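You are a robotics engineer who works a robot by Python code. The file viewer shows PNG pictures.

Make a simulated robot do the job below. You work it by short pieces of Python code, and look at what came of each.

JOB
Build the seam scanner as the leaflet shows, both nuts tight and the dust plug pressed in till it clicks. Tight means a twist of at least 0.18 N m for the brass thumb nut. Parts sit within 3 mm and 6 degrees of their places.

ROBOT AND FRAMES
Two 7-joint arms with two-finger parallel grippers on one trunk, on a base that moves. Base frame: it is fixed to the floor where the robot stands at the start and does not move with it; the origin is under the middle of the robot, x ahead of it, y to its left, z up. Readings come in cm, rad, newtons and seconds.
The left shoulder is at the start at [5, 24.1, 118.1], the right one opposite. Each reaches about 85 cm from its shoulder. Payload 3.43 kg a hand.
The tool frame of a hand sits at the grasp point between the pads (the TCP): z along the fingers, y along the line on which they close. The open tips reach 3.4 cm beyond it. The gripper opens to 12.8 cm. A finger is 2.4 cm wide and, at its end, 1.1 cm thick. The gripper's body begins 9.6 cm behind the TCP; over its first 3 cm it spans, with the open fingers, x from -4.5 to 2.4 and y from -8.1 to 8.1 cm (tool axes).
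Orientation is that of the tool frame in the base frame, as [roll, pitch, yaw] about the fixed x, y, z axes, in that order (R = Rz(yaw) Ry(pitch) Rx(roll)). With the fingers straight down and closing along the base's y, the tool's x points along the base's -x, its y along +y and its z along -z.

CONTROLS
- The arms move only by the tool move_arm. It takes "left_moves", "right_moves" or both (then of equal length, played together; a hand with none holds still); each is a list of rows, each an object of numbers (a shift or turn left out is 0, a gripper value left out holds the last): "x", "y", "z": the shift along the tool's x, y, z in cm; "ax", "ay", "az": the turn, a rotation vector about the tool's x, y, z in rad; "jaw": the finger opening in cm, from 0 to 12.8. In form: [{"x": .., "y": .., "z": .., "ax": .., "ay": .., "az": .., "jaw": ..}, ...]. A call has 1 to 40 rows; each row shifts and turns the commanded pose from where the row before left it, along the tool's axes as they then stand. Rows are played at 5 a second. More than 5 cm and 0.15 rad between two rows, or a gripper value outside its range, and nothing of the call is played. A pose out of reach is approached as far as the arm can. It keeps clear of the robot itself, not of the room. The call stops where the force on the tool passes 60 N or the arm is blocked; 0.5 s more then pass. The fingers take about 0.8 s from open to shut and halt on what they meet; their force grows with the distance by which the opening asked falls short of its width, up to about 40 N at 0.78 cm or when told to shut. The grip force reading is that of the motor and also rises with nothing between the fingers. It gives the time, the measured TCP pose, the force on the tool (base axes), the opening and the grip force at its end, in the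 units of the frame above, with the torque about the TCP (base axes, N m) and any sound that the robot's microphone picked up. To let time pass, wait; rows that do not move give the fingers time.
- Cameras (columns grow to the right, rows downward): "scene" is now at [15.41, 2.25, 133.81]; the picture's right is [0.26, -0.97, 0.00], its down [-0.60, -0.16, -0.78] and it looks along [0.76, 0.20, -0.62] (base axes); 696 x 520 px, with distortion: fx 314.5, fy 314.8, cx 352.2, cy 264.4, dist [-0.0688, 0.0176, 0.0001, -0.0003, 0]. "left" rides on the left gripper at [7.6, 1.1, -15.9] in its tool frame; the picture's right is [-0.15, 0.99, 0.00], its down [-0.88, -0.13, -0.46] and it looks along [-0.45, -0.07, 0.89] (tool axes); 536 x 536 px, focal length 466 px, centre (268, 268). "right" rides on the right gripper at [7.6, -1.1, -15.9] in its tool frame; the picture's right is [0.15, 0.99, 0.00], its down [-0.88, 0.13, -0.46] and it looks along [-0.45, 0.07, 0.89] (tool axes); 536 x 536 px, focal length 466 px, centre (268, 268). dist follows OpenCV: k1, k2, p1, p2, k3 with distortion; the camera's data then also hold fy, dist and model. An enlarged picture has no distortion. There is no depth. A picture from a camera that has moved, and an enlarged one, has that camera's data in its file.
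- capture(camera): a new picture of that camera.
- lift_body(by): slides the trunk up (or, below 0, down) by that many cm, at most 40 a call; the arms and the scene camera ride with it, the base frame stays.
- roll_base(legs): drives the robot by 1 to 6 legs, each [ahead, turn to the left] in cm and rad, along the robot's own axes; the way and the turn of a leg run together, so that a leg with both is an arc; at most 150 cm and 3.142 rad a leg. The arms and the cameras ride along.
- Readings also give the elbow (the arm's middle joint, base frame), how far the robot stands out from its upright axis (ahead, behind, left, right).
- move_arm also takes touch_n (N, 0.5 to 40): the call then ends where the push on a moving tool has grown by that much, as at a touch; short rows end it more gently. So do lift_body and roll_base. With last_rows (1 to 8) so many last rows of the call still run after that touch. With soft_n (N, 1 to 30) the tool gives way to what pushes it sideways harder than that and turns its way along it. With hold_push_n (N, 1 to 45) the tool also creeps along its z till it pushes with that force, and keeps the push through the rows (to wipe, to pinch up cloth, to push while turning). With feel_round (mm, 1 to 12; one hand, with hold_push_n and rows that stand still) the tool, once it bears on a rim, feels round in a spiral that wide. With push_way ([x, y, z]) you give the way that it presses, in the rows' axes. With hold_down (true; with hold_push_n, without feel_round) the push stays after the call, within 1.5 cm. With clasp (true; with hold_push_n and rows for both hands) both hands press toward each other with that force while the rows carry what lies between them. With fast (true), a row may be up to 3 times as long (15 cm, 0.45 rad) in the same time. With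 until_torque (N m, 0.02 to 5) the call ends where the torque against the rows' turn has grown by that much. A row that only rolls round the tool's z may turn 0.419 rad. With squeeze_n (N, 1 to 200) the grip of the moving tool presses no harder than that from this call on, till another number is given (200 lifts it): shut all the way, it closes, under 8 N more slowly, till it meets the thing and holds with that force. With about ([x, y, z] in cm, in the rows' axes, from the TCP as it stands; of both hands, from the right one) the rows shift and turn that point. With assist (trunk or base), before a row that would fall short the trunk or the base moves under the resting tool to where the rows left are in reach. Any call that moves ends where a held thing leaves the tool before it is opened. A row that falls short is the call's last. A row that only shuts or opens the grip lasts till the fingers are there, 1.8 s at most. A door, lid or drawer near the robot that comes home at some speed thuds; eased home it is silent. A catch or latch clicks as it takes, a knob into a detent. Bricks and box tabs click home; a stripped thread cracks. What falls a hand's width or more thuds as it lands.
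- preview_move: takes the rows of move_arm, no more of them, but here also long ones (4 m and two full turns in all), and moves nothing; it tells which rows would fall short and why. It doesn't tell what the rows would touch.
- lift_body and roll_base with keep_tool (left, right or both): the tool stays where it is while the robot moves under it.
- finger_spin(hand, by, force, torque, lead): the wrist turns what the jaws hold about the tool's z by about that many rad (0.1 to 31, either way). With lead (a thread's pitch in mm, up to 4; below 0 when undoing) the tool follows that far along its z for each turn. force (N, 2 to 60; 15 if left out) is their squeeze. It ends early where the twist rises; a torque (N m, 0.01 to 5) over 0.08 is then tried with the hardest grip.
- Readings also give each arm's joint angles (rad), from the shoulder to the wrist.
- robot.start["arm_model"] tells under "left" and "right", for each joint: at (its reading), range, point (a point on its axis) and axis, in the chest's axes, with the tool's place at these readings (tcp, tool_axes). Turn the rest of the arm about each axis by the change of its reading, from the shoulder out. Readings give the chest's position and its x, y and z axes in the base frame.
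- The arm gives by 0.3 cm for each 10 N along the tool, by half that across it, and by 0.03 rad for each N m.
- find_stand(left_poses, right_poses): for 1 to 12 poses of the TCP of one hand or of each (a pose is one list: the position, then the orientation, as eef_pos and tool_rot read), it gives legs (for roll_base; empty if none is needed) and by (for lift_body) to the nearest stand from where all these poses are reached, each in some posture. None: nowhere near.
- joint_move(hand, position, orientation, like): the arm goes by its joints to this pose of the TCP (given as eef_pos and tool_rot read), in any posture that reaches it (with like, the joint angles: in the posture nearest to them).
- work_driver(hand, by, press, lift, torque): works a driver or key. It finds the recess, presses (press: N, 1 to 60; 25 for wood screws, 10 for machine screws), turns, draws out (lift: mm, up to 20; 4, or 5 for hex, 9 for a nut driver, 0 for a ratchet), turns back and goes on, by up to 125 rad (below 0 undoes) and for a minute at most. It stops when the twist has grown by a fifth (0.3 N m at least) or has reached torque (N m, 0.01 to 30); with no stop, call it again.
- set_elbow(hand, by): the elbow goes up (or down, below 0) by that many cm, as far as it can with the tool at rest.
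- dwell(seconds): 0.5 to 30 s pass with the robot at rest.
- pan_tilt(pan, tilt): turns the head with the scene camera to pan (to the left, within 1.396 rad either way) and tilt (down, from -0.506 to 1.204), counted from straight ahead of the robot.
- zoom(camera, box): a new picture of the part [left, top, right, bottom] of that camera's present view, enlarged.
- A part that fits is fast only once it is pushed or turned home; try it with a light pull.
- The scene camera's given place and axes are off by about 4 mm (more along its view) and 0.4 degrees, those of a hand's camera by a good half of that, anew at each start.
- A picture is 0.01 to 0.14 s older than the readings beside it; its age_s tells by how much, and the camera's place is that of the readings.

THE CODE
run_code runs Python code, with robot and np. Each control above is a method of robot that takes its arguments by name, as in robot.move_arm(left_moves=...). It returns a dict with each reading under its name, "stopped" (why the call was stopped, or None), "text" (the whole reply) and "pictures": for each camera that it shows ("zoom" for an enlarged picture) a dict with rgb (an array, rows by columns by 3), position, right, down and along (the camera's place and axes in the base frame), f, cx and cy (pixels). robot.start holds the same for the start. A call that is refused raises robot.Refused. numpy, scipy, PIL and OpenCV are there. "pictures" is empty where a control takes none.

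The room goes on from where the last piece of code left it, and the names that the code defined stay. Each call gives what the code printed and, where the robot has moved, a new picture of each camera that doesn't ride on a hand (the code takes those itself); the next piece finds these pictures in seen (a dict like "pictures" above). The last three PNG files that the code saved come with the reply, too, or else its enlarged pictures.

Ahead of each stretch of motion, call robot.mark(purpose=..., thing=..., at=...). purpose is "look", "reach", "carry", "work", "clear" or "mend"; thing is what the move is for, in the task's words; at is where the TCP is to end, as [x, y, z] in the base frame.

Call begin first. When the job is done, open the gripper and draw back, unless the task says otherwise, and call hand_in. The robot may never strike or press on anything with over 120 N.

Request:
begin()

```text
The code runs in /workdir/runs/start0.
time_s: 0.0
left_eef_pos: [34.51, 13.65, 110.15]
left_tool_rot: [3.141, 0.001, 3.142]
left_contact_force: [-0.1, 0.2, 0.0]
left_moment: [-0.01, -0.04, 0.01]
left_finger_gap: 12.79
left_grip_force: 0.0
left_joint angles: [1.913, 0.691, -1.41, 2.051, 1.988, -1.775, 1.424]
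left_elbow: [28.44, 42.31, 126.68]
right_eef_pos: [41.74, -14.29, 112.89]
right_tool_rot: [-3.141, 0.001, -3.141]
right_contact_force: [0.2, -1.0, 0.7]
right_moment: [0.02, 0.03, -0.01]
right_finger_gap: 12.8
right_grip_force: 0.0
right_joint angles: [1.733, 0.571, -1.18, 1.751, -1.33, 2.011, -1.88]
right_elbow: [31.35, -39.35, 123.06]
trunk travel left (down, up): [-35.3, 4.8]
robot x, y, heading: [-0.35, -0.1, -0.0]
stands out: [46.2, 28.0, 48.6, 46.2]
chest position: [0.01, -0.04, 118.17]
chest axes: [[1.0, 0.0, 0.0], [0.0, 1.0, 0.0], [0.0, 0.0, 1.0]]
head pan, tilt: [0.262, 0.668]
at 0 s; pictures: scene
```

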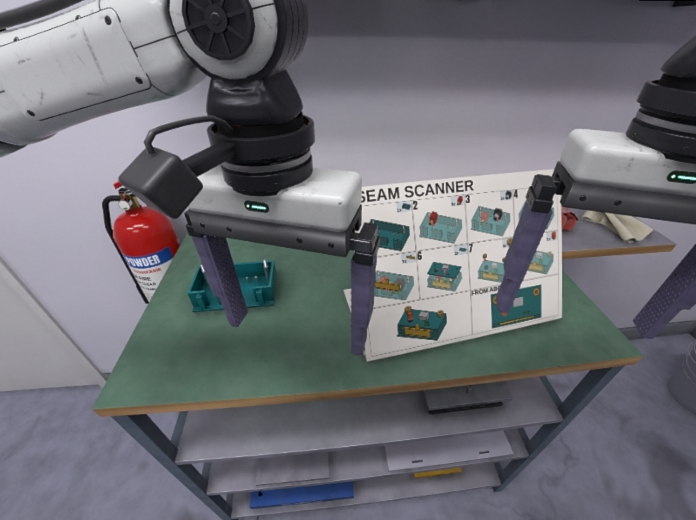

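```python
from PIL import Image
import json
print({k:v for k,v in robot.start.items() if k not in ('pictures','text')})
def save(p,name):
    Image.fromarray(p['rgb']).save(name)
r=robot.zoom(camera='scene',box=[340,160,580,370]); save(r['pictures']['zoom'],'z1.png'); print(r['text'])
r=robot.capture(camera='left'); save(r['pictures']['left'],'l.png')
r=robot.capture(camera='right'); save(r['pictures']['right'],'r.png')
```

```text
{'stopped': None, 'time_s': 0.0, 'left_eef_pos': [34.51, 13.65, 110.15], 'left_tool_rot': [3.141, 0.001, 3.142], 'left_contact_force': [-0.1, 0.2, 0.0], 'left_moment': [-0.01, -0.04, 0.01], 'left_finger_gap': 12.79, 'left_grip_force': 0.0, 'left_joint angles': [1.913, 0.691, -1.41, 2.051, 1.988, -1.775, 1.424], 'left_elbow': [28.44, 42.31, 126.68], 'right_eef_pos': [41.74, -14.29, 112.89], 'right_tool_rot': [-3.141, 0.001, -3.141], 'right_contact_force': [0.2, -1.0, 0.7], 'right_moment': [0.02, 0.03, -0.01], 'right_finger_gap': 12.8, 'right_grip_force': 0.0, 'right_joint angles': [1.733, 0.571, -1.18, 1.751, -1.33, 2.011, -1.88], 'right_elbow': [31.35, -39.35, 123.06], 'trunk travel left (down, up)': [-35.3, 4.8], 'robot x, y, heading': [-0.35, -0.1, -0.0], 'stands out': [46.2, 28.0, 48.6, 46.2], 'chest position': [0.01, -0.04, 118.17], 'chest axes': [[1.0, 0.0, 0.0], [0.0, 1.0, 0.0], [0.0, 0.0, 1.0]], 'head pan, tilt': [0.262, 0.668], 'arm_model': {'left': {'at': [1.91306, 0.6915, -1.40935, 2.05041, 1.98793, -1.7743, 1.42419], 'range': [[-1.15192, 2.96706], [-0.40143, 2.56563], [-2.56563, 2.56563], [0.03491, 2.51327], [-2.86234, 2.86234], [-2.00713, 2.00713], [-3.00197, 3.00197]], 'point': [[5.0, 17.68, 0.0], [5.0, 24.12, 0.0], [11.75, 30.05, 2.4], [28.57, 42.36, 8.74], [31.73, 33.49, 11.48], [34.65, 13.73, 15.61], [34.65, 13.73, 10.11]], 'axis':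 [[0.0, -1.0, 0.0], [-0.3357, 0.0, 0.942], [-0.7256, -0.6377, -0.2586], [0.4278, -0.1238, -0.8953], [-0.1432, 0.9688, -0.2024], [-0.9892, -0.1462, 0.0001], [0.0, 0.0002, 1.0]], 'slides': [False, False, False, False, False, False, False], 'tcp': [34.65, 13.72, -7.99], 'tool_axes': [[-1.0, -0.0002, 0.0], [-0.0002, 1.0, -0.0002], [0.0, -0.0002, -1.0]]}, 'right': {'at': [1.73294, 0.5702, -1.17984, 1.74987, -1.33064, 2.00992, -1.88042], 'range': [[-1.15192, 2.96706], [-0.40143, 2.56563], [-2.56563, 2.56563], [0.03491, 2.51327], [-2.86234, 2.86234], [-2.00713, 2.00713], [-3.00197, 3.00197]], 'point': [[5.0, -17.67, 0.0], [5.0, -24.11, 0.0], [12.73, -29.13, 1.26], [31.62, -39.29, 5.13], [36.06, -31.8, 9.64], [41.69, -14.22, 18.31], [41.69, -14.22, 12.81]], 'axis': [[0.0, -1.0, 0.0], [0.1614, 0.0, -0.9869], [0.8308, -0.5398, 0.1359], [-0.3523, -0.3209, 0.8792], [0.2761, 0.8619, 0.4252], [-0.9524, 0.305, 0.0002], [-0.0002, 0.0001, -1.0]], 'slides': [False, False, False, False, False, False, False], 'tcp': [41.68, -14.22, -5.29], 'tool_axes': [[-1.0, 0.0002, 0.0002], [0.0002, 1.0, 0.0001], [-0.0002, 0.0001, -1.0]]}}}
2.37 times; it has an f, cx and cy of its own
at 0 s; pictures: z1.png, l.png, r.png
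```

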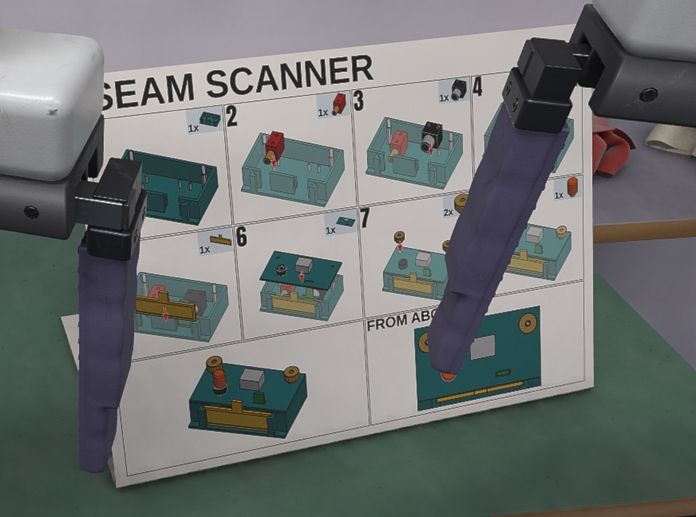

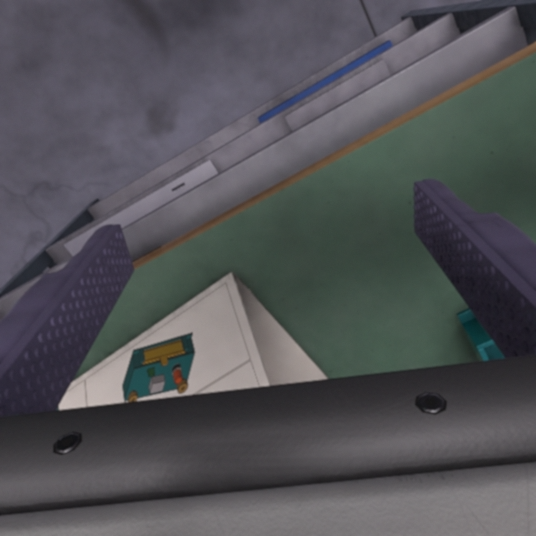

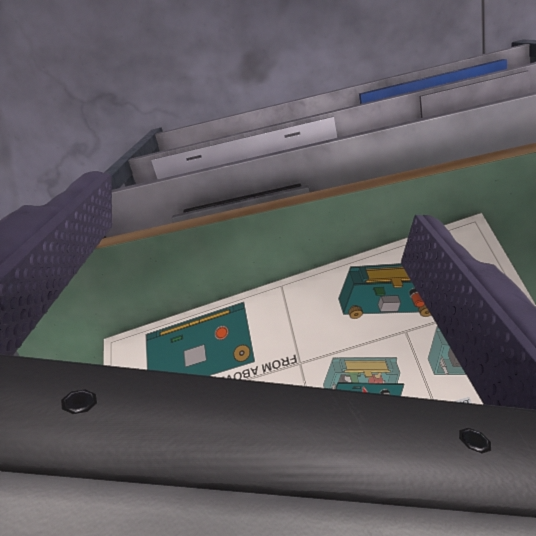

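```python
r=robot.zoom(camera='scene',box=[170,230,300,330]); save(r['pictures']['zoom'],'z1.png')
robot.mark(purpose='look',thing='parts of the seam scanner',at=[34.5,13.65,110.15])
r=robot.pan_tilt(pan=-0.9,tilt=0.6); print(r['text']); print(r['pictures'].keys())
r=robot.capture(camera='scene'); save(r['pictures']['scene'],'s1.png'); S1=r['pictures']['scene']
print({k:v for k,v in S1.items() if k!='rgb'})
```

```text
time_s: 1.8
left_eef_pos: [34.51, 13.65, 110.15]
left_tool_rot: [3.141, 0.001, 3.142]
left_contact_force: [-0.8, -0.5, -0.1]
left_moment: [-0.02, 0.01, 0.01]
left_finger_gap: 12.79
left_grip_force: 0.0
left_joint angles: [1.913, 0.691, -1.41, 2.051, 1.988, -1.775, 1.424]
left_elbow: [28.44, 42.31, 126.68]
right_eef_pos: [41.74, -14.29, 112.89]
right_tool_rot: [-3.141, 0.001, -3.141]
right_contact_force: [0.5, -0.5, -0.2]
right_moment: [-0.02, 0.0, -0.02]
right_finger_gap: 12.8
right_grip_force: 0.0
right_joint angles: [1.733, 0.571, -1.18, 1.751, -1.33, 2.011, -1.88]
right_elbow: [31.35, -39.35, 123.06]
trunk travel left (down, up): [-35.3, 4.8]
robot x, y, heading: [-0.35, -0.1, -0.0]
stands out: [46.2, 28.0, 48.6, 46.2]
chest position: [0.01, -0.04, 118.17]
chest axes: [[1.0, 0.0, 0.0], [0.0, 1.0, 0.0], [0.0, 0.0, 1.0]]
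head pan, tilt: [-0.899, 0.602]
dict_keys([])
{'position': array([ 12.56,  -7.  , 134.4 ]), 'right': array([-0.7828, -0.6222,  0.    ]), 'down': array([-0.352 ,  0.4429, -0.8246]), 'along': array([ 0.5131, -0.6455, -0.5657]), 'f': 314.5, 'cx': 352.2, 'cy': 264.4, 'fy': 314.8, 'dist': array([-0.0688,  0.0176,  0.0001, -0.0003,  0.    ]), 'model': 'radial', 'age_s': 0.04}
at 2 s; pictures: scene, z1.png, s1.png
```

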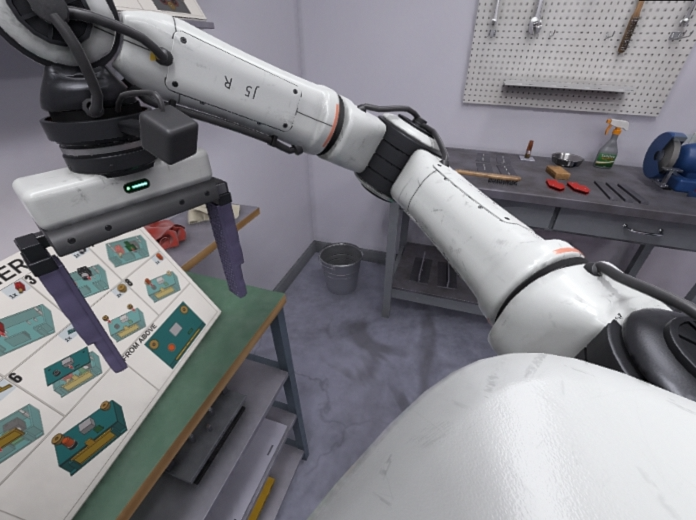

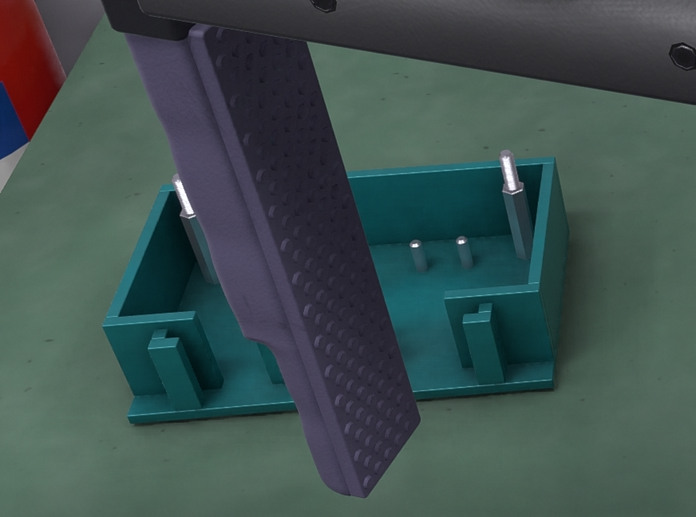

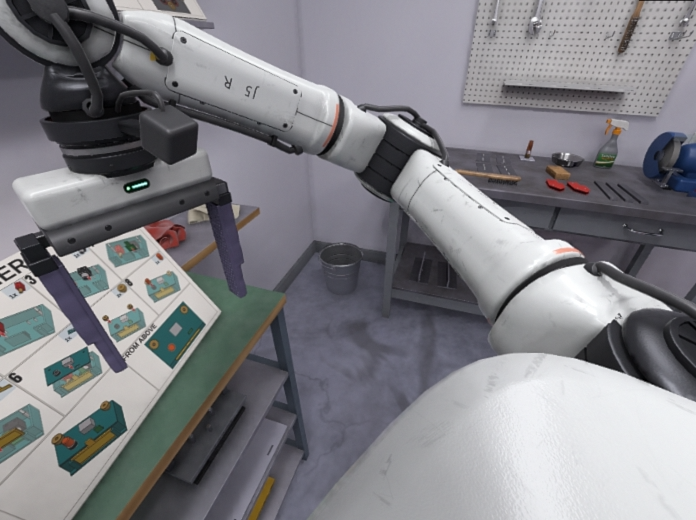

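```python
r=robot.zoom(camera='scene',box=[60,220,230,380]); save(r['pictures']['zoom'],'z1.png')
r=robot.pan_tilt(pan=1.2,tilt=0.6)
r=robot.capture(camera='scene');  S2=r['pictures']['scene']
```

```text
at 4 s; pictures: scene, z1.png
```

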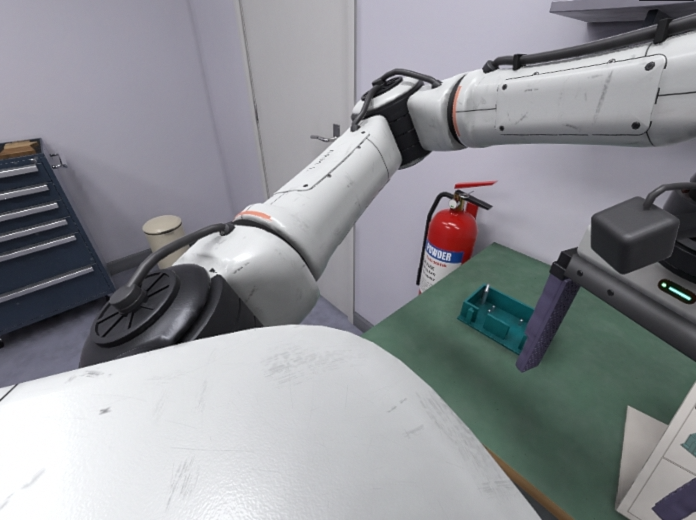

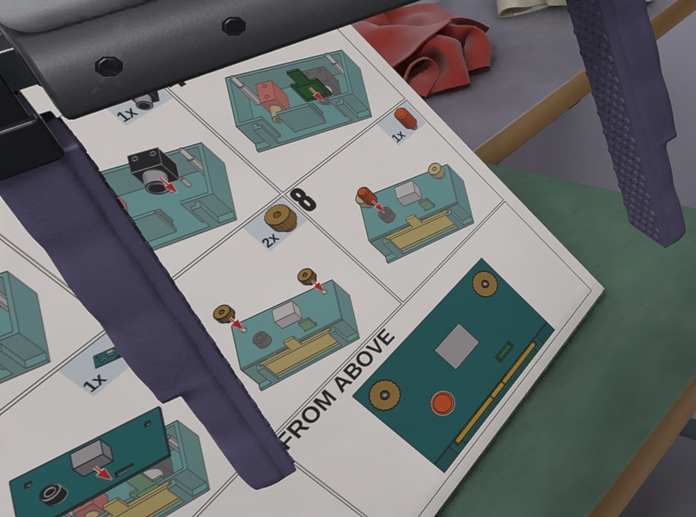

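```python
r=robot.zoom(camera='scene',box=[0,110,110,200]); save(r['pictures']['zoom'],'z1.png')
r=robot.zoom(camera='scene',box=[440,270,560,370]); save(r['pictures']['zoom'],'z2.png'); Zh2=r['pictures']['zoom']
r=robot.pan_tilt(pan=0.0,tilt=0.05)
```

```text
at 6 s; pictures: scene, z1.png, z2.png
```

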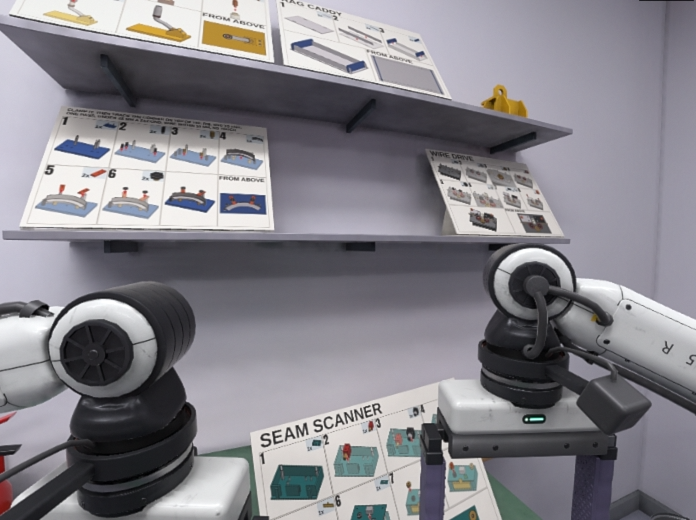

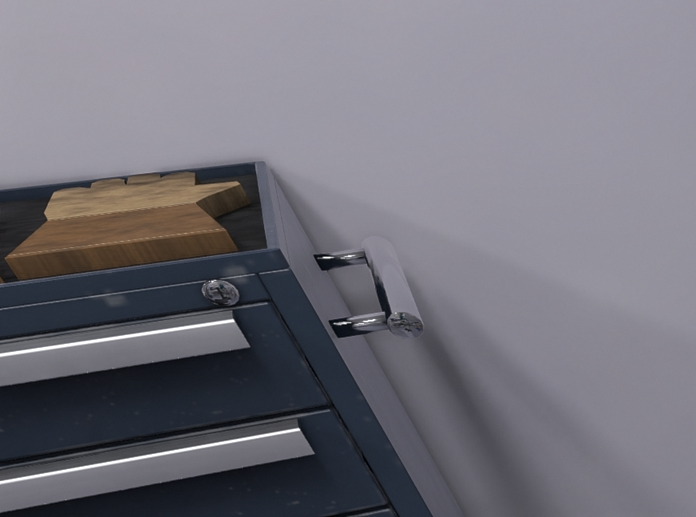

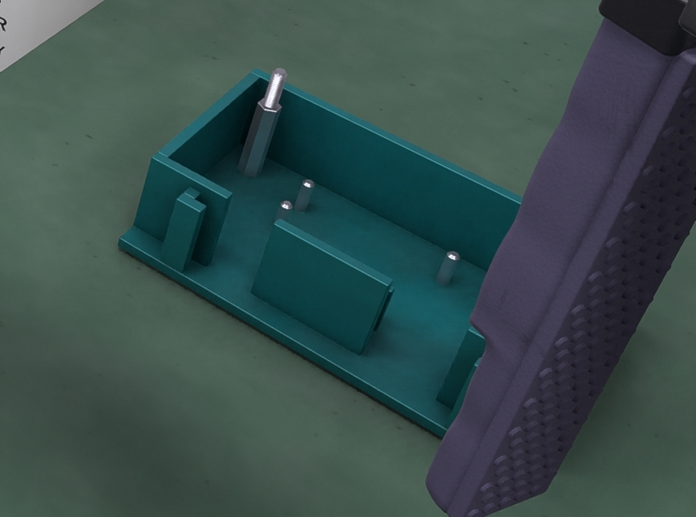

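```python
r=robot.zoom(camera='scene',box=[245,385,435,520]); save(r['pictures']['zoom'],'z1.png')
r=robot.pan_tilt(pan=-1.396,tilt=0.35)
```

```text
at 8 s; pictures: scene, z1.png
```

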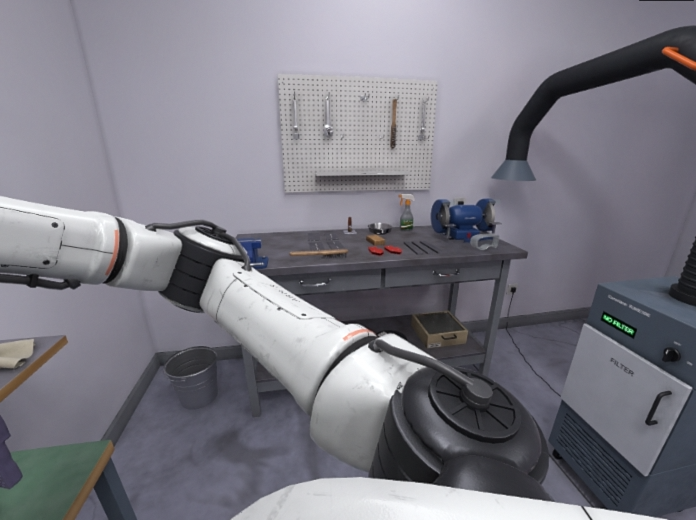

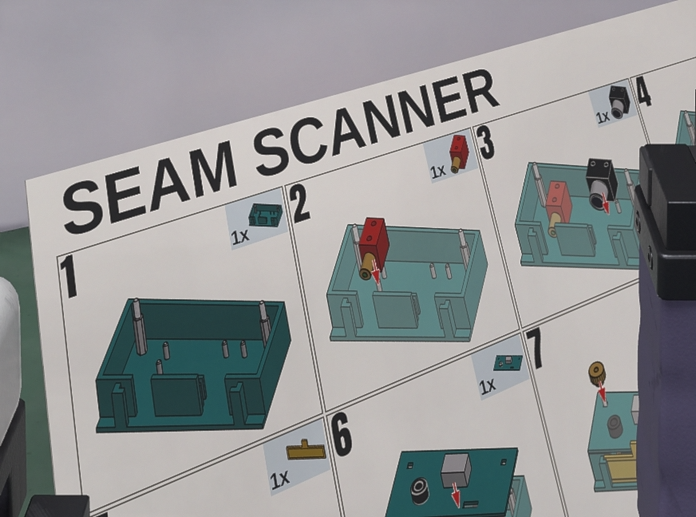

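```python
r=robot.zoom(camera='scene',box=[270,190,510,300]); save(r['pictures']['zoom'],'z1.png')
r=robot.pan_tilt(pan=1.396,tilt=0.35)
```

```text
at 11 s; pictures: scene, z1.png
```

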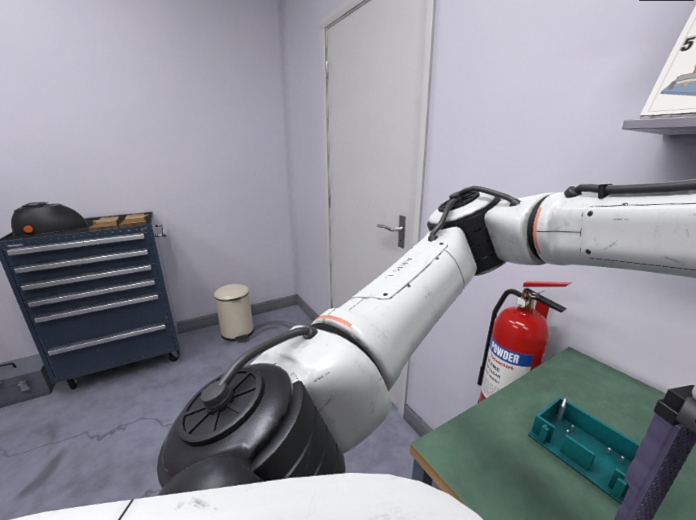

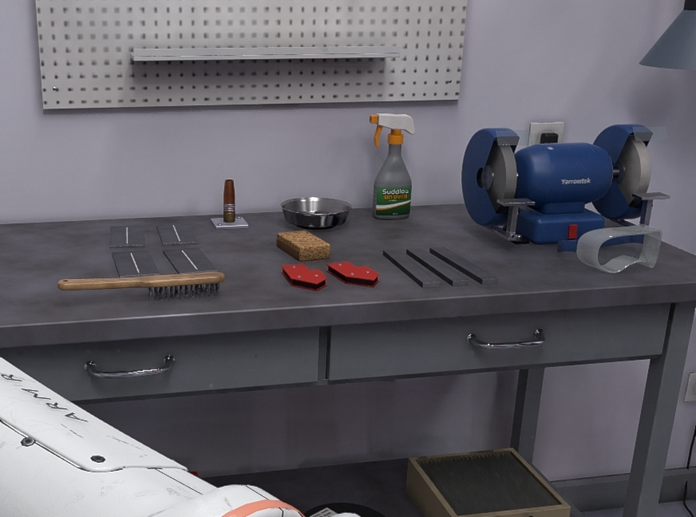

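```python
import cv2
S3=seen['scene']
def ray(p,u,v):
    if 'dist' in p and p.get('dist') is not None:
        K=np.array([[p['f'],0,p['cx']],[0,p.get('fy',p['f']),p['cy']],[0,0,1.]])
        x,y=cv2.undistortPointsIter(np.array([[[u,v]]],float),K,np.array(p['dist'],float),None,None,(cv2.TERM_CRITERIA_COUNT|cv2.TERM_CRITERIA_EPS,100,1e-9))[0,0]
    else:
        x=(u-p['cx'])/p['f']; y=(v-p['cy'])/p.get('fy',p['f'])
    d=np.array(p['along'])+x*np.array(p['right'])+y*np.array(p['down'])
    return np.array(p['position'],float), d/np.linalg.norm(d)
def onz(p,u,v,z):
    o,d=ray(p,u,v); return o+d*(z-o[2])/d[2]
def tri(*obs):
    A=np.zeros((3,3));b=np.zeros(3);rs=[]
    for p,u,v in obs:
        o,d=ray(p,u,v);M=np.eye(3)-np.outer(d,d);A+=M;b+=M@o;rs.append((o,M))
    X=np.linalg.solve(A,b)
    return X,[round(float(np.linalg.norm(M@(X-o))),3) for o,M in rs]
def proj(p,X):
    d=np.array(X,float)-np.array(p['position'])
    x,y,z=d@np.array(p['right']),d@np.array(p['down']),d@np.array(p['along'])
    x/=z;y/=z
    if p.get('dist') is not None:
        k1,k2,p1,p2,k3=p['dist'];r2=x*x+y*y;k=1+k1*r2+k2*r2**2+k3*r2**3
        x,y=x*k+2*p1*x*y+p2*(r2+2*x*x),y*k+p1*(r2+2*y*y)+2*p2*x*y
    return np.array([p['cx']+p['f']*x,p['cy']+p.get('fy',p['f'])*y])
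np.set_printoptions(precision=3,suppress=True,linewidth=150)
S0=robot.start['pictures']['scene']
print(tri((S0,95,408),(S3,410,446)))
print(tri((S0,641,355),(S1,285,294)))
r=robot.pan_tilt(pan=0.0,tilt=0.8)
r=robot.zoom(camera='scene',box=[60,300,500,520]); save(r['pictures']['zoom'],'z1.png')
```

```text
(array([28.234, 52.367, 81.286]), [0.351, 0.351])
(array([ 66.653, -46.28 ,  80.639]), [0.015, 0.015])
at 13 s; pictures: scene, z1.png
```

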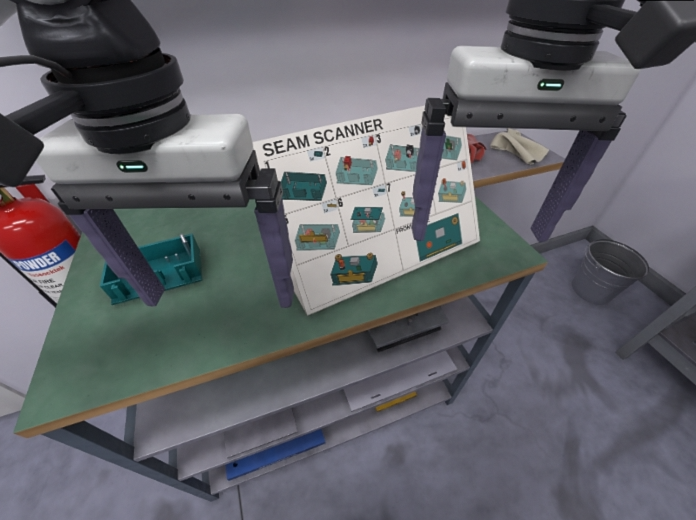

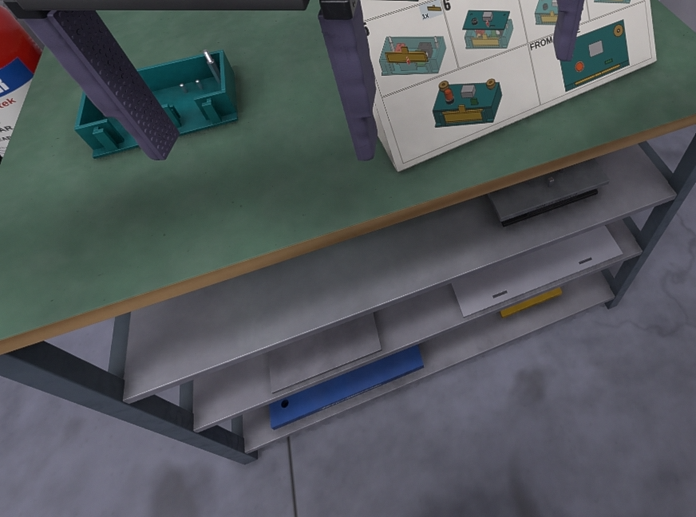

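```python
S4=seen['scene']
r=robot.zoom(camera='scene',box=[325,130,425,205]); save(r['pictures']['zoom'],'z1.png')
r=robot.zoom(camera='scene',box=[285,185,395,267]); save(r['pictures']['zoom'],'z2.png')
r=robot.zoom(camera='scene',box=[305,230,405,305]); save(r['pictures']['zoom'],'z3.png')
```

```text
at 13 s; pictures: z1.png, z2.png, z3.png
```

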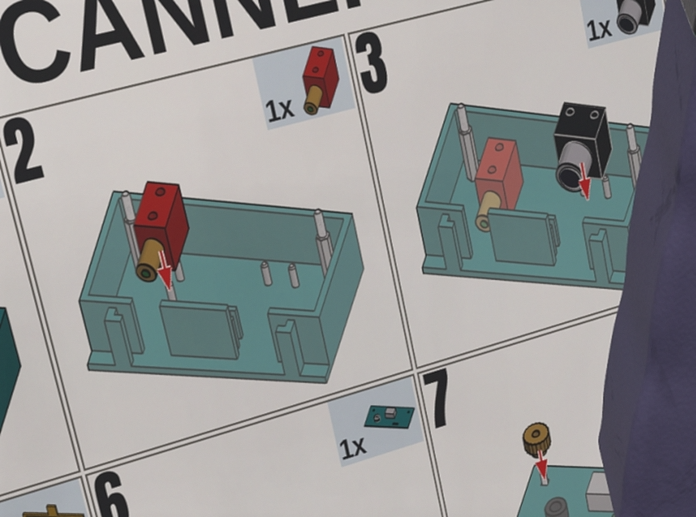

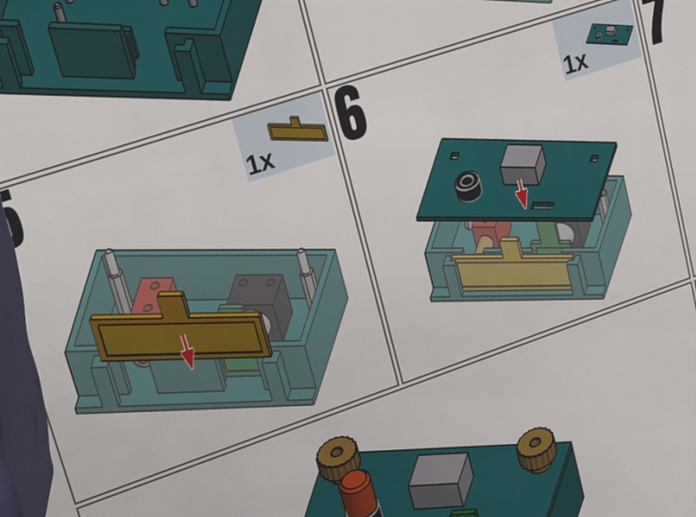

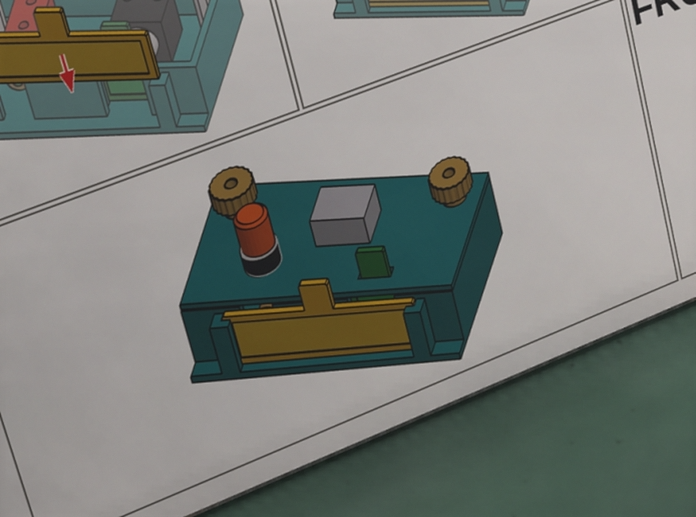

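```python
r=robot.zoom(camera='scene',box=[390,195,490,270]); save(r['pictures']['zoom'],'z4.png')
r=robot.zoom(camera='scene',box=[385,125,495,215]); save(r['pictures']['zoom'],'z5.png')
r=robot.zoom(camera='scene',box=[90,220,215,315]); save(r['pictures']['zoom'],'z6.png'); Zh3=r['pictures']['zoom']
```

```text
at 13 s; pictures: z4.png, z5.png, z6.png
```

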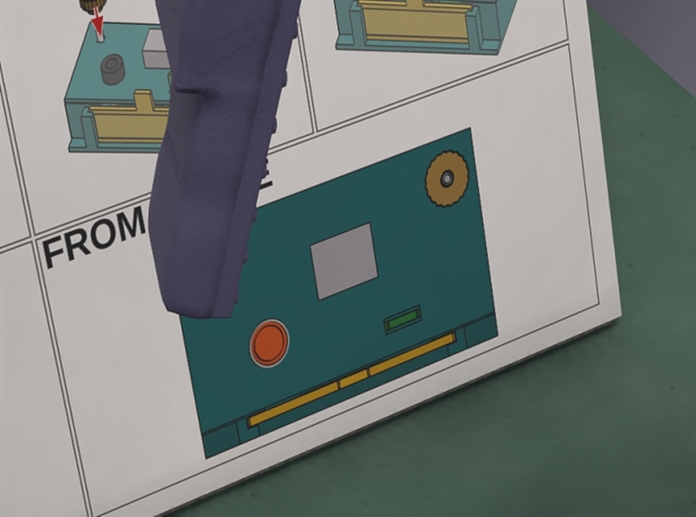

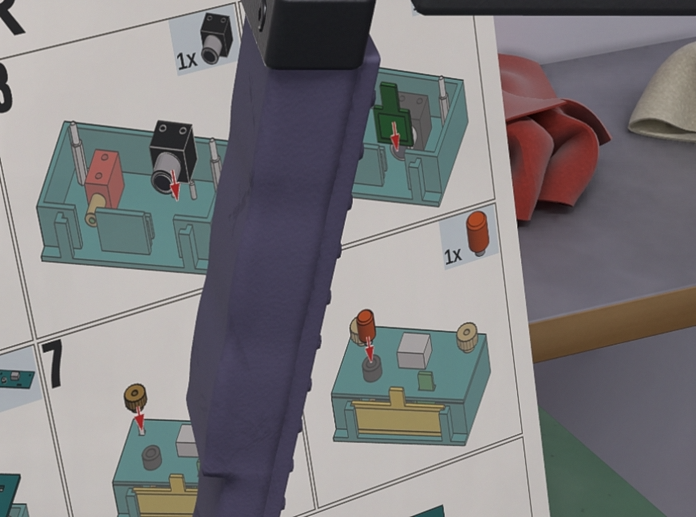

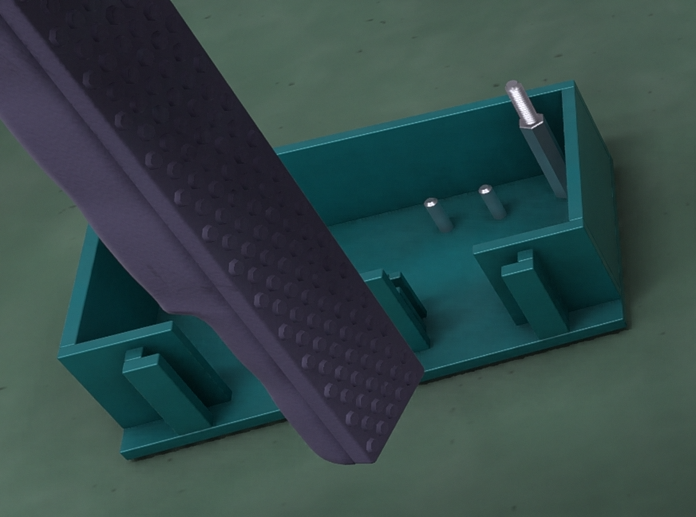

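```python
def brief(r,keys=('time_s','stopped','left_eef_pos','left_tool_rot','left_contact_force','left_moment','left_finger_gap','left_grip_force','right_eef_pos','right_tool_rot','right_contact_force','right_moment','right_finger_gap','right_grip_force','robot x, y, heading','chest position')):
    global last
    last=r
    print({k:r[k] for k in keys if k in r})
    ex=[l for l in r['text'].split('\n') if l.split(':')[0] not in robot.start]
    if ex: print('   >>',ex)
robot.mark(purpose='look',thing='parts of the seam scanner',at=[-13.9,34.7,110.15])
r=robot.pan_tilt(pan=1.2,tilt=0.4)
r=robot.roll_base(legs=[[0,1.57]]); brief(r)
```

```text
{'time_s': 18.8, 'stopped': None, 'left_eef_pos': [-13.47, 34.79, 110.08], 'left_tool_rot': [-3.141, 0.001, -1.577], 'left_contact_force': [-0.5, 0.1, -0.7], 'left_moment': [0.02, 0.0, -0.03], 'left_finger_gap': 12.79, 'left_grip_force': 0.0, 'right_eef_pos': [14.59, 41.52, 112.82], 'right_tool_rot': [3.141, 0.0, -1.577], 'right_contact_force': [0.6, 0.1, -1.2], 'right_moment': [0.0, 0.01, 0.01], 'right_finger_gap': 12.8, 'right_grip_force': 0.0, 'robot x, y, heading': [0.47, 0.22, 1.563], 'chest position': [0.03, -0.04, 118.17]}
at 19 s; pictures: scene
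```

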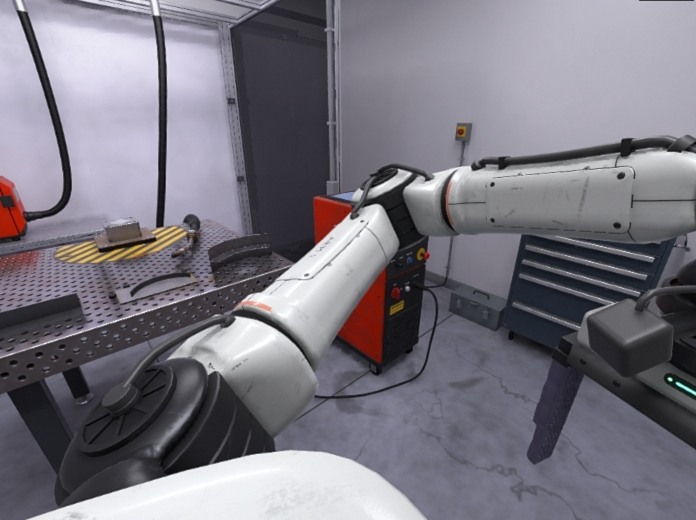

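```python
S5=seen['scene']
r=robot.pan_tilt(pan=1.396,tilt=0.5)
r=robot.zoom(camera='scene',box=[0,130,350,390]); save(r['pictures']['zoom'],'z1.png')
```

```text
at 20 s; pictures: scene, z1.png
```

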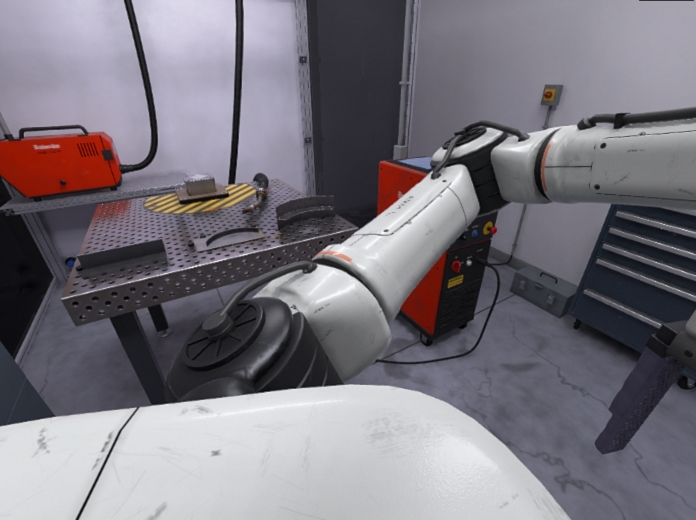

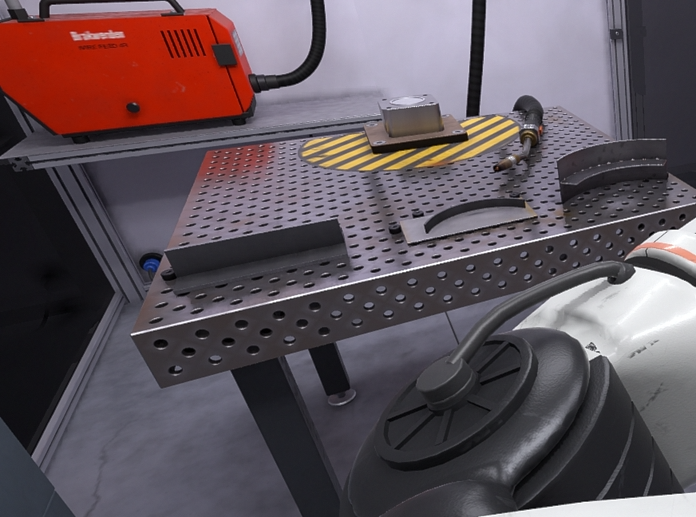

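```python
r=robot.pan_tilt(pan=-1.3,tilt=0.55)
```

```text
at 23 s; pictures: scene
```

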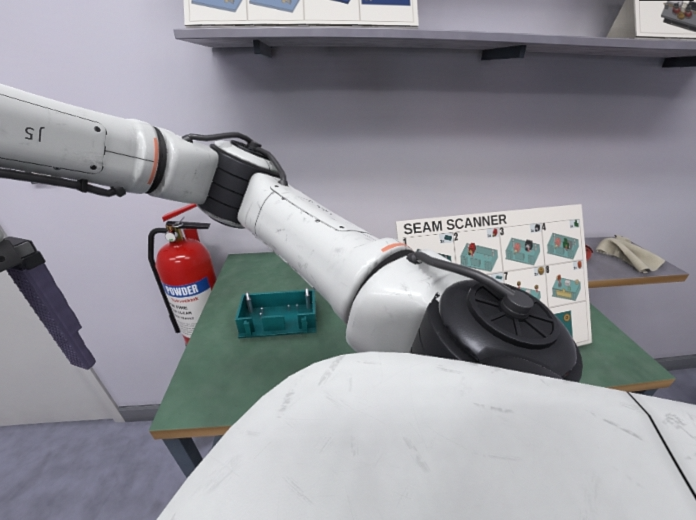

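```python
S6=seen['scene']
r=robot.zoom(camera='scene',box=[220,270,336,357]); save(r['pictures']['zoom'],'z1.png'); Zh4=r['pictures']['zoom']
r=robot.zoom(camera='scene',box=[495,205,595,280]); save(r['pictures']['zoom'],'z2.png')
def projN(p,X):
    d=X-np.array(p['position'])
    x,y,z=d@np.array(p['right']),d@np.array(p['down']),d@np.array(p['along'])
    bad=z<=0.1
    x=x/z;y=y/z
    if p.get('dist') is not None:
        k1,k2,p1,p2,k3=p['dist'];r2=x*x+y*y;k=1+k1*r2+k2*r2**2+k3*r2**3
        x,y=x*k+2*p1*x*y+p2*(r2+2*x*x),y*k+p1*(r2+2*y*y)+2*p2*x*y
    u=p['cx']+p['f']*x;v=p['cy']+p.get('fy',p['f'])*y
    u=np.where(bad,-1e4,u)
    return u,v
def ortho(p,c,yaw,z,w,h,res):
    # up in picture = heading yaw
    f=np.array([np.cos(yaw),np.sin(yaw),0]);rt=np.array([np.sin(yaw),-np.cos(yaw),0])
    a=(np.arange(int(w/res))+.5)*res-w/2;b=h/2-(np.arange(int(h/res))+.5)*res
    A,B=np.meshgrid(a,b)
    X=np.array([c[0],c[1],z])+A[...,None]*rt+B[...,None]*f
    u,v=projN(p,X)
    return cv2.remap(p['rgb'],u.astype(np.float32),v.astype(np.float32),cv2.INTER_CUBIC)
ims=[ortho(p,(72,5),0.371,81,150,80,0.3) for p in (S0,S1,S2,S3,S4,S6)]
Image.fromarray(np.vstack([np.hstack(ims[i:i+2]) for i in (0,2,4)])).save('o.png')
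```

```text
at 23 s; pictures: z1.png, z2.png, o.png
```

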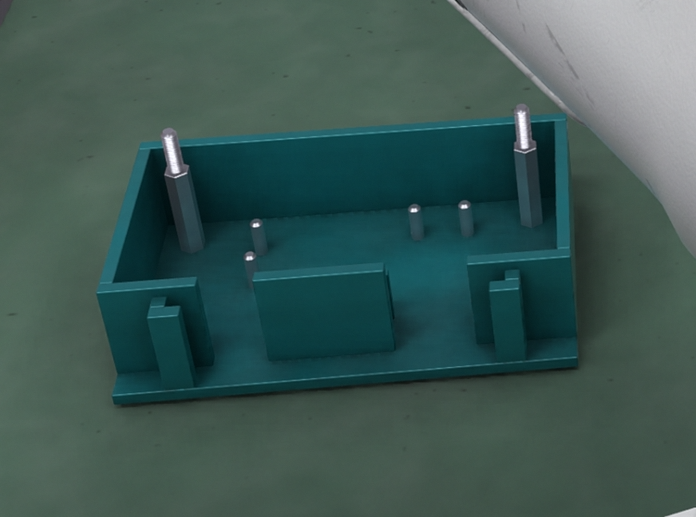

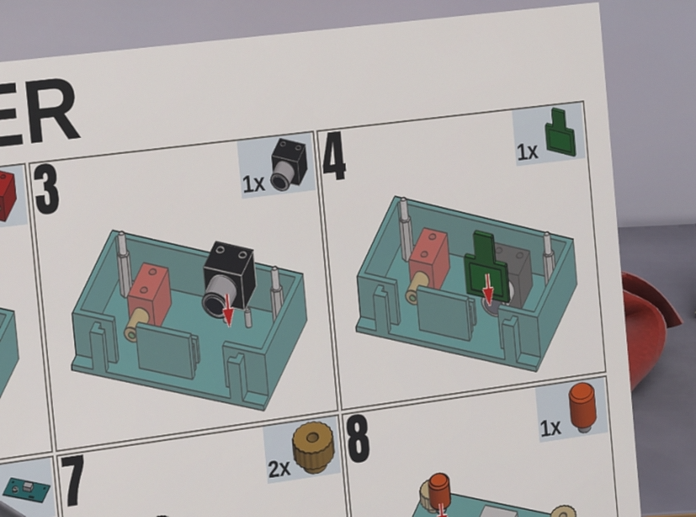

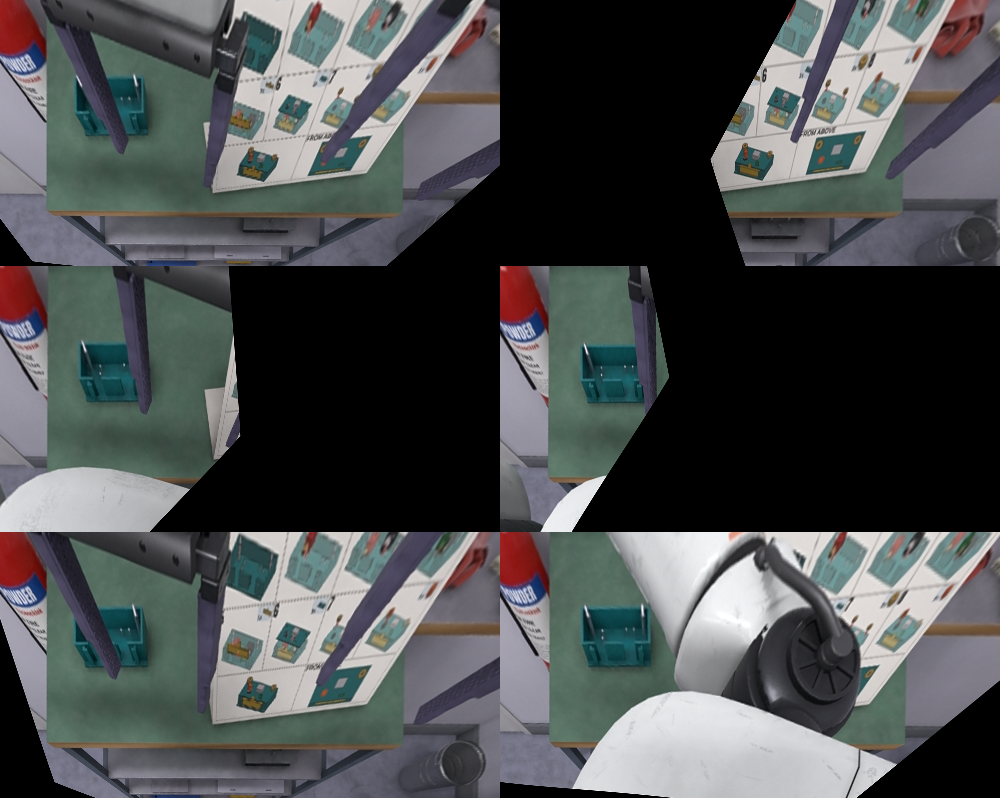

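```python
robot.mark(purpose='look',thing='parts behind the leaflet',at=[29,47,110])
r=robot.pan_tilt(pan=-0.3,tilt=0.6)
r=robot.capture(camera='scene'); save(r['pictures']['scene'],'s1.png')
r=robot.roll_base(legs=[[22,0],[0,-1.192]]); brief(r); print(r['stands out'])
```

```text
{'time_s': 29.1, 'stopped': None, 'left_eef_pos': [27.74, 47.26, 110.13], 'left_tool_rot': [3.141, 0.0, -2.777], 'left_contact_force': [0.4, 0.0, 0.5], 'left_moment': [-0.01, -0.02, -0.01], 'left_finger_gap': 12.79, 'left_grip_force': 0.1, 'right_eef_pos': [44.24, 23.53, 112.85], 'right_tool_rot': [3.142, 0.001, -2.78], 'right_contact_force': [0.0, -0.5, -0.5], 'right_moment': [0.01, -0.02, 0.0], 'right_finger_gap': 12.8, 'right_grip_force': 0.1, 'robot x, y, heading': [-0.02, 22.29, 0.363], 'chest position': [0.08, 21.9, 118.15]}
[46.2, 28.0, 48.6, 46.1]
at 29 s; pictures: scene, s1.png
```

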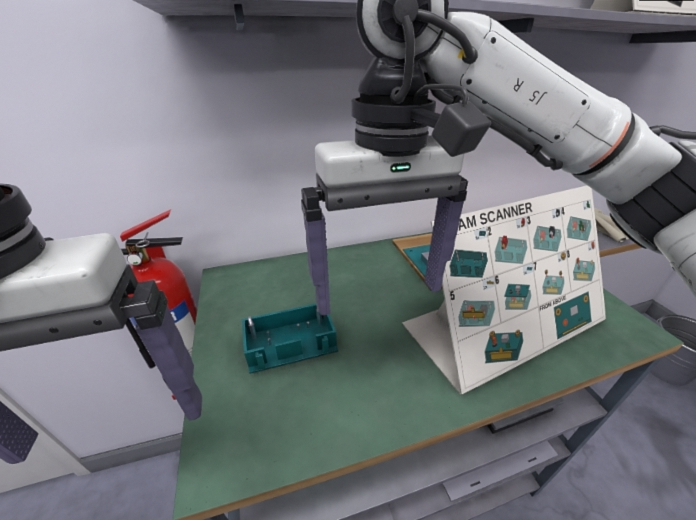

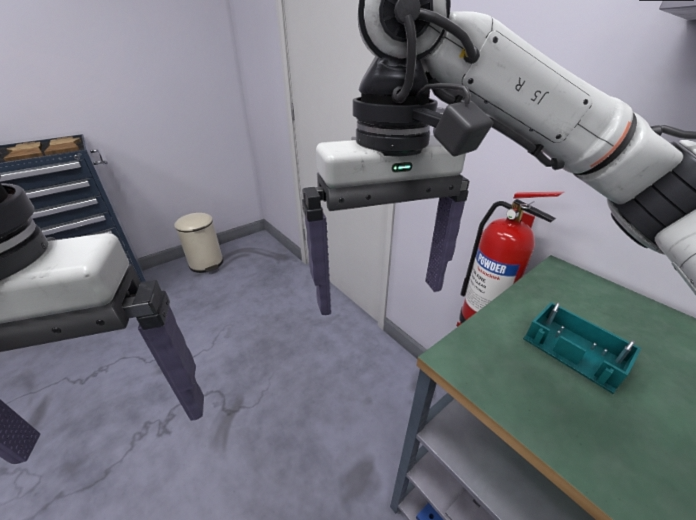

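```python
S7=seen['scene']
r=robot.zoom(camera='scene',box=[370,210,500,307]); save(r['pictures']['zoom'],'z1.png'); Zt1=r['pictures']['zoom']
r=robot.zoom(camera='scene',box=[232,293,348,380]); save(r['pictures']['zoom'],'z2.png'); Zh5=r['pictures']['zoom']
H=0.371
Fw=np.array([np.cos(H),np.sin(H),0]);Lf=np.array([-np.sin(H),np.cos(H),0]);Up=np.array([0,0,1.])
def B(X): X=np.array(X,float); return np.array([X@Fw,X@Lf,X[2]])
def W(b): return b[0]*Fw+b[1]*Lf+b[2]*Up
for n,(u,v) in dict(backleft=(203,268),trayBL=(392,240),trayFL=(430,286),leafFL=(463,394),leafFR=(606,319),leafBL=(403,322),frontright=(684,343)).items():
    print(n,B(onz(S7,u,v,81)))
X,e=tri((S7,591,185),(S6,582,204),(S0,561,171));print(B(X),e)
X,e=tri((S7,591,185),(S6,582,204));print(B(X),e)
X,e=tri((S7,463,394),(S0,367,362));print(B(X),e)
X,e=tri((S7,203,268),(S6,228,254));print(B(X),e)
```

```text
backleft [109.413  37.113  81.   ]
trayBL [107.42  -23.247  81.   ]
trayFL [ 81.226 -23.087  81.   ]
leafFL [ 49.913 -12.8    81.   ]
leafFR [ 55.79  -58.616  81.   ]
leafBL [ 70.981 -10.121  81.   ]
frontright [ 43.985 -69.07   81.   ]
[ 67.741 -49.846 111.84 ] [0.061, 0.213, 0.273]
[ 67.608 -49.607 112.05 ] [0.07, 0.07]
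[47.172 -9.655 86.437] [0.062, 0.062]
[99.926 35.014 86.826] [0.078, 0.078]
at 29 s; pictures: z1.png, z2.png
```

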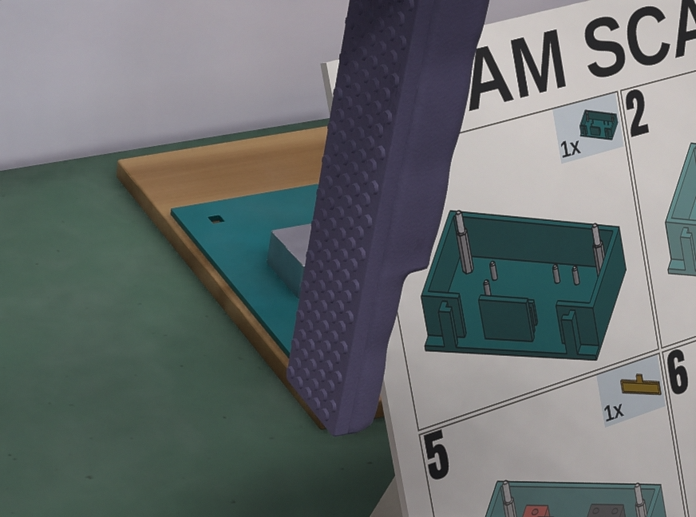

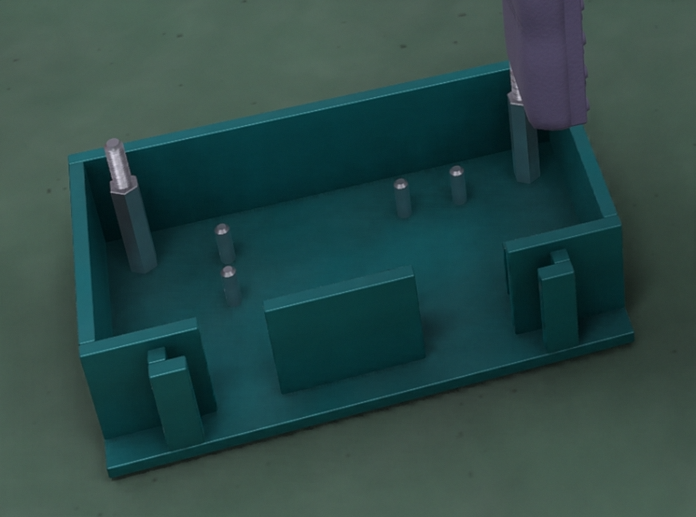

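```python
for n,(u,v) in dict(backleft=(203,268),trayBL=(392,240),trayFL=(430,288),leafFL=(463,394),leafFR=(606,319),leafBL=(403,322),frontright=(684,343)).items():
    print(n,B(onz(S7,u,v,86.5)))
print('frontleft',B(onz(S0,95,408,86.5)),B(onz(S6,150,430,86.5)))
print('frontright',B(onz(S0,641,355,86.5)),B(onz(S6,676,378,86.5)),B(onz(S4,546,263,86.5)))
# side shelf front right corner
X,e=tri((S0,676,245),(S6,689,274),(S1,258,208),(S4,566,162));print('side shelf',B(X),e)
print('bucket',B(onz(S1,341,286,0)),B(onz(S4,600,292,0)))
print('corner',B(onz(S1,315,251,0)),B(onz(S4,590,238,0)))
print('bench2 leg',B(onz(S1,385,316,0)),B(onz(S4,622,356,0)))
print('bench leg',B(onz(S0,497,489,0)),B(onz(S1,307,457,0)),B(onz(S4,213,500,0)))
# housing points
for n,a,b in [('studL',(169,131),(114,142)),('pinL1',(256,221),(222,227)),('pinL2',(250,254),(228,269)),('pinR1',(415,207),(401,182)),('pinR2',(464,203),(457,169)),('cFL',(97,292),(80,354)),('cBL',(141,143),(68,157)),('baseFL',(112,395),(107,468)),('baseFR',(579,357),(634,334))]:
    X,e=tri((Zh4,*a),(Zh5,*b));print(n,B(X),e)
```

```text
backleft [100.576  35.113  86.5  ]
trayBL [ 98.789 -19.03   86.5  ]
trayFL [ 74.597 -18.497  86.5  ]
leafFL [47.206 -9.658 86.5  ]
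leafFR [ 52.478 -50.755  86.5  ]
leafBL [66.103 -7.256 86.5  ]
frontright [ 41.888 -60.132  86.5  ]
frontleft [42.671 34.562 86.5  ] [42.576 35.117 86.5  ]
frontright [ 42.002 -60.246  86.5  ] [ 41.755 -60.475  86.5  ] [ 41.58  -60.041  86.5  ]
side shelf [  75.847 -105.232   84.834] [0.189, 0.168, 0.232, 0.334]
bucket [  66.767 -170.89     0.   ] [  63.784 -174.366    0.   ]
corner [ 101.473 -207.544    0.   ] [  99.865 -209.063    0.   ]
bench2 leg [  31.547 -150.949    0.   ] [  31.134 -150.116    0.   ]
bench leg [ 44.924 -60.574   0.   ] [ 43.877 -61.299   0.   ] [45.018 34.708  0.   ]
studL [70.859 23.136 92.469] [0.016, 0.016]
pinL1 [70.154 20.371 88.356] [0.019, 0.019]
pinL2 [68.301 20.363 88.237] [0.015, 0.015]
pinR1 [70.61  14.222 88.159] [0.021, 0.021]
pinR2 [70.48  12.256 88.306] [0.013, 0.013]
cFL [64.008 24.782 90.528] [0.004, 0.004]
cBL [72.671 24.865 90.648] [0.041, 0.041]
baseFL [62.8   24.751 86.651] [0.006, 0.006]
baseFR [63.123  7.887 86.429] [0.061, 0.061]
at 29 s; pictures: none, as the robot has not moved
```

```python
robot.mark(purpose='look',thing='room between base and bench',at=[44.2,23.5,112.9])
r=robot.pan_tilt(pan=0.0,tilt=1.2)
p=robot.capture(camera='scene')['pictures']['scene'];S8=p
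print(B(p['position']))
r=robot.zoom(camera='scene',box=[300,70,430,167]); save(r['pictures']['zoom'],'z2.png'); Zh6=r['pictures']['zoom']
from scipy.spatial.transform import Rotation as Rot
def Rdown(yaw): # yaw relative to bench; 0 = default (camera on robot side, closing along lateral)
    return Rot.from_euler('z',yaw+H).as_matrix()@np.diag([-1.,1,-1])
def pose(b,R): return list(map(float,W(b)))+list(map(float,Rot.from_matrix(R).as_euler('xyz')))
for hand in ('left_poses','right_poses'):
    for pts in ([(85,-27,92)],[(85,-27,92),(85,-50,91)],[(85,-27,92),(85,-50,91),(68,16,92)]):
        try:
            r=robot.find_stand(**{hand:[pose(b,Rdown(0)) for b in pts]}); print(hand,pts,r['text'])
        except Exception as e: print(e)
```

```text
[ 20.762  20.326 129.91 ]
left_poses [(85, -27, 92)] legs: [[0.0, -1.134], [124.15, 0.0], [0.0, 1.134]]
by: 0.0
left_poses [(85, -27, 92), (85, -50, 91)] legs: [[0.0, -1.134], [124.15, 0.0], [0.0, 1.134]]
by: 0.0
left_poses [(85, -27, 92), (85, -50, 91), (68, 16, 92)] legs: None
by: None
right_poses [(85, -27, 92)] legs: [[0.0, -1.571], [30.0, 0.0], [0.0, 2.618]]
by: 0.0
right_poses [(85, -27, 92), (85, -50, 91)] legs: [[0.0, -1.571], [45.0, 0.0], [0.0, 2.618]]
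by: 0.0
right_poses [(85, -27, 92), (85, -50, 91), (68, 16, 92)] legs: [[0.0, -1.571], [52.5, 0.0], [0.0, 3.142]]
by: 0.0
at 31 s; pictures: scene, z2.png
```

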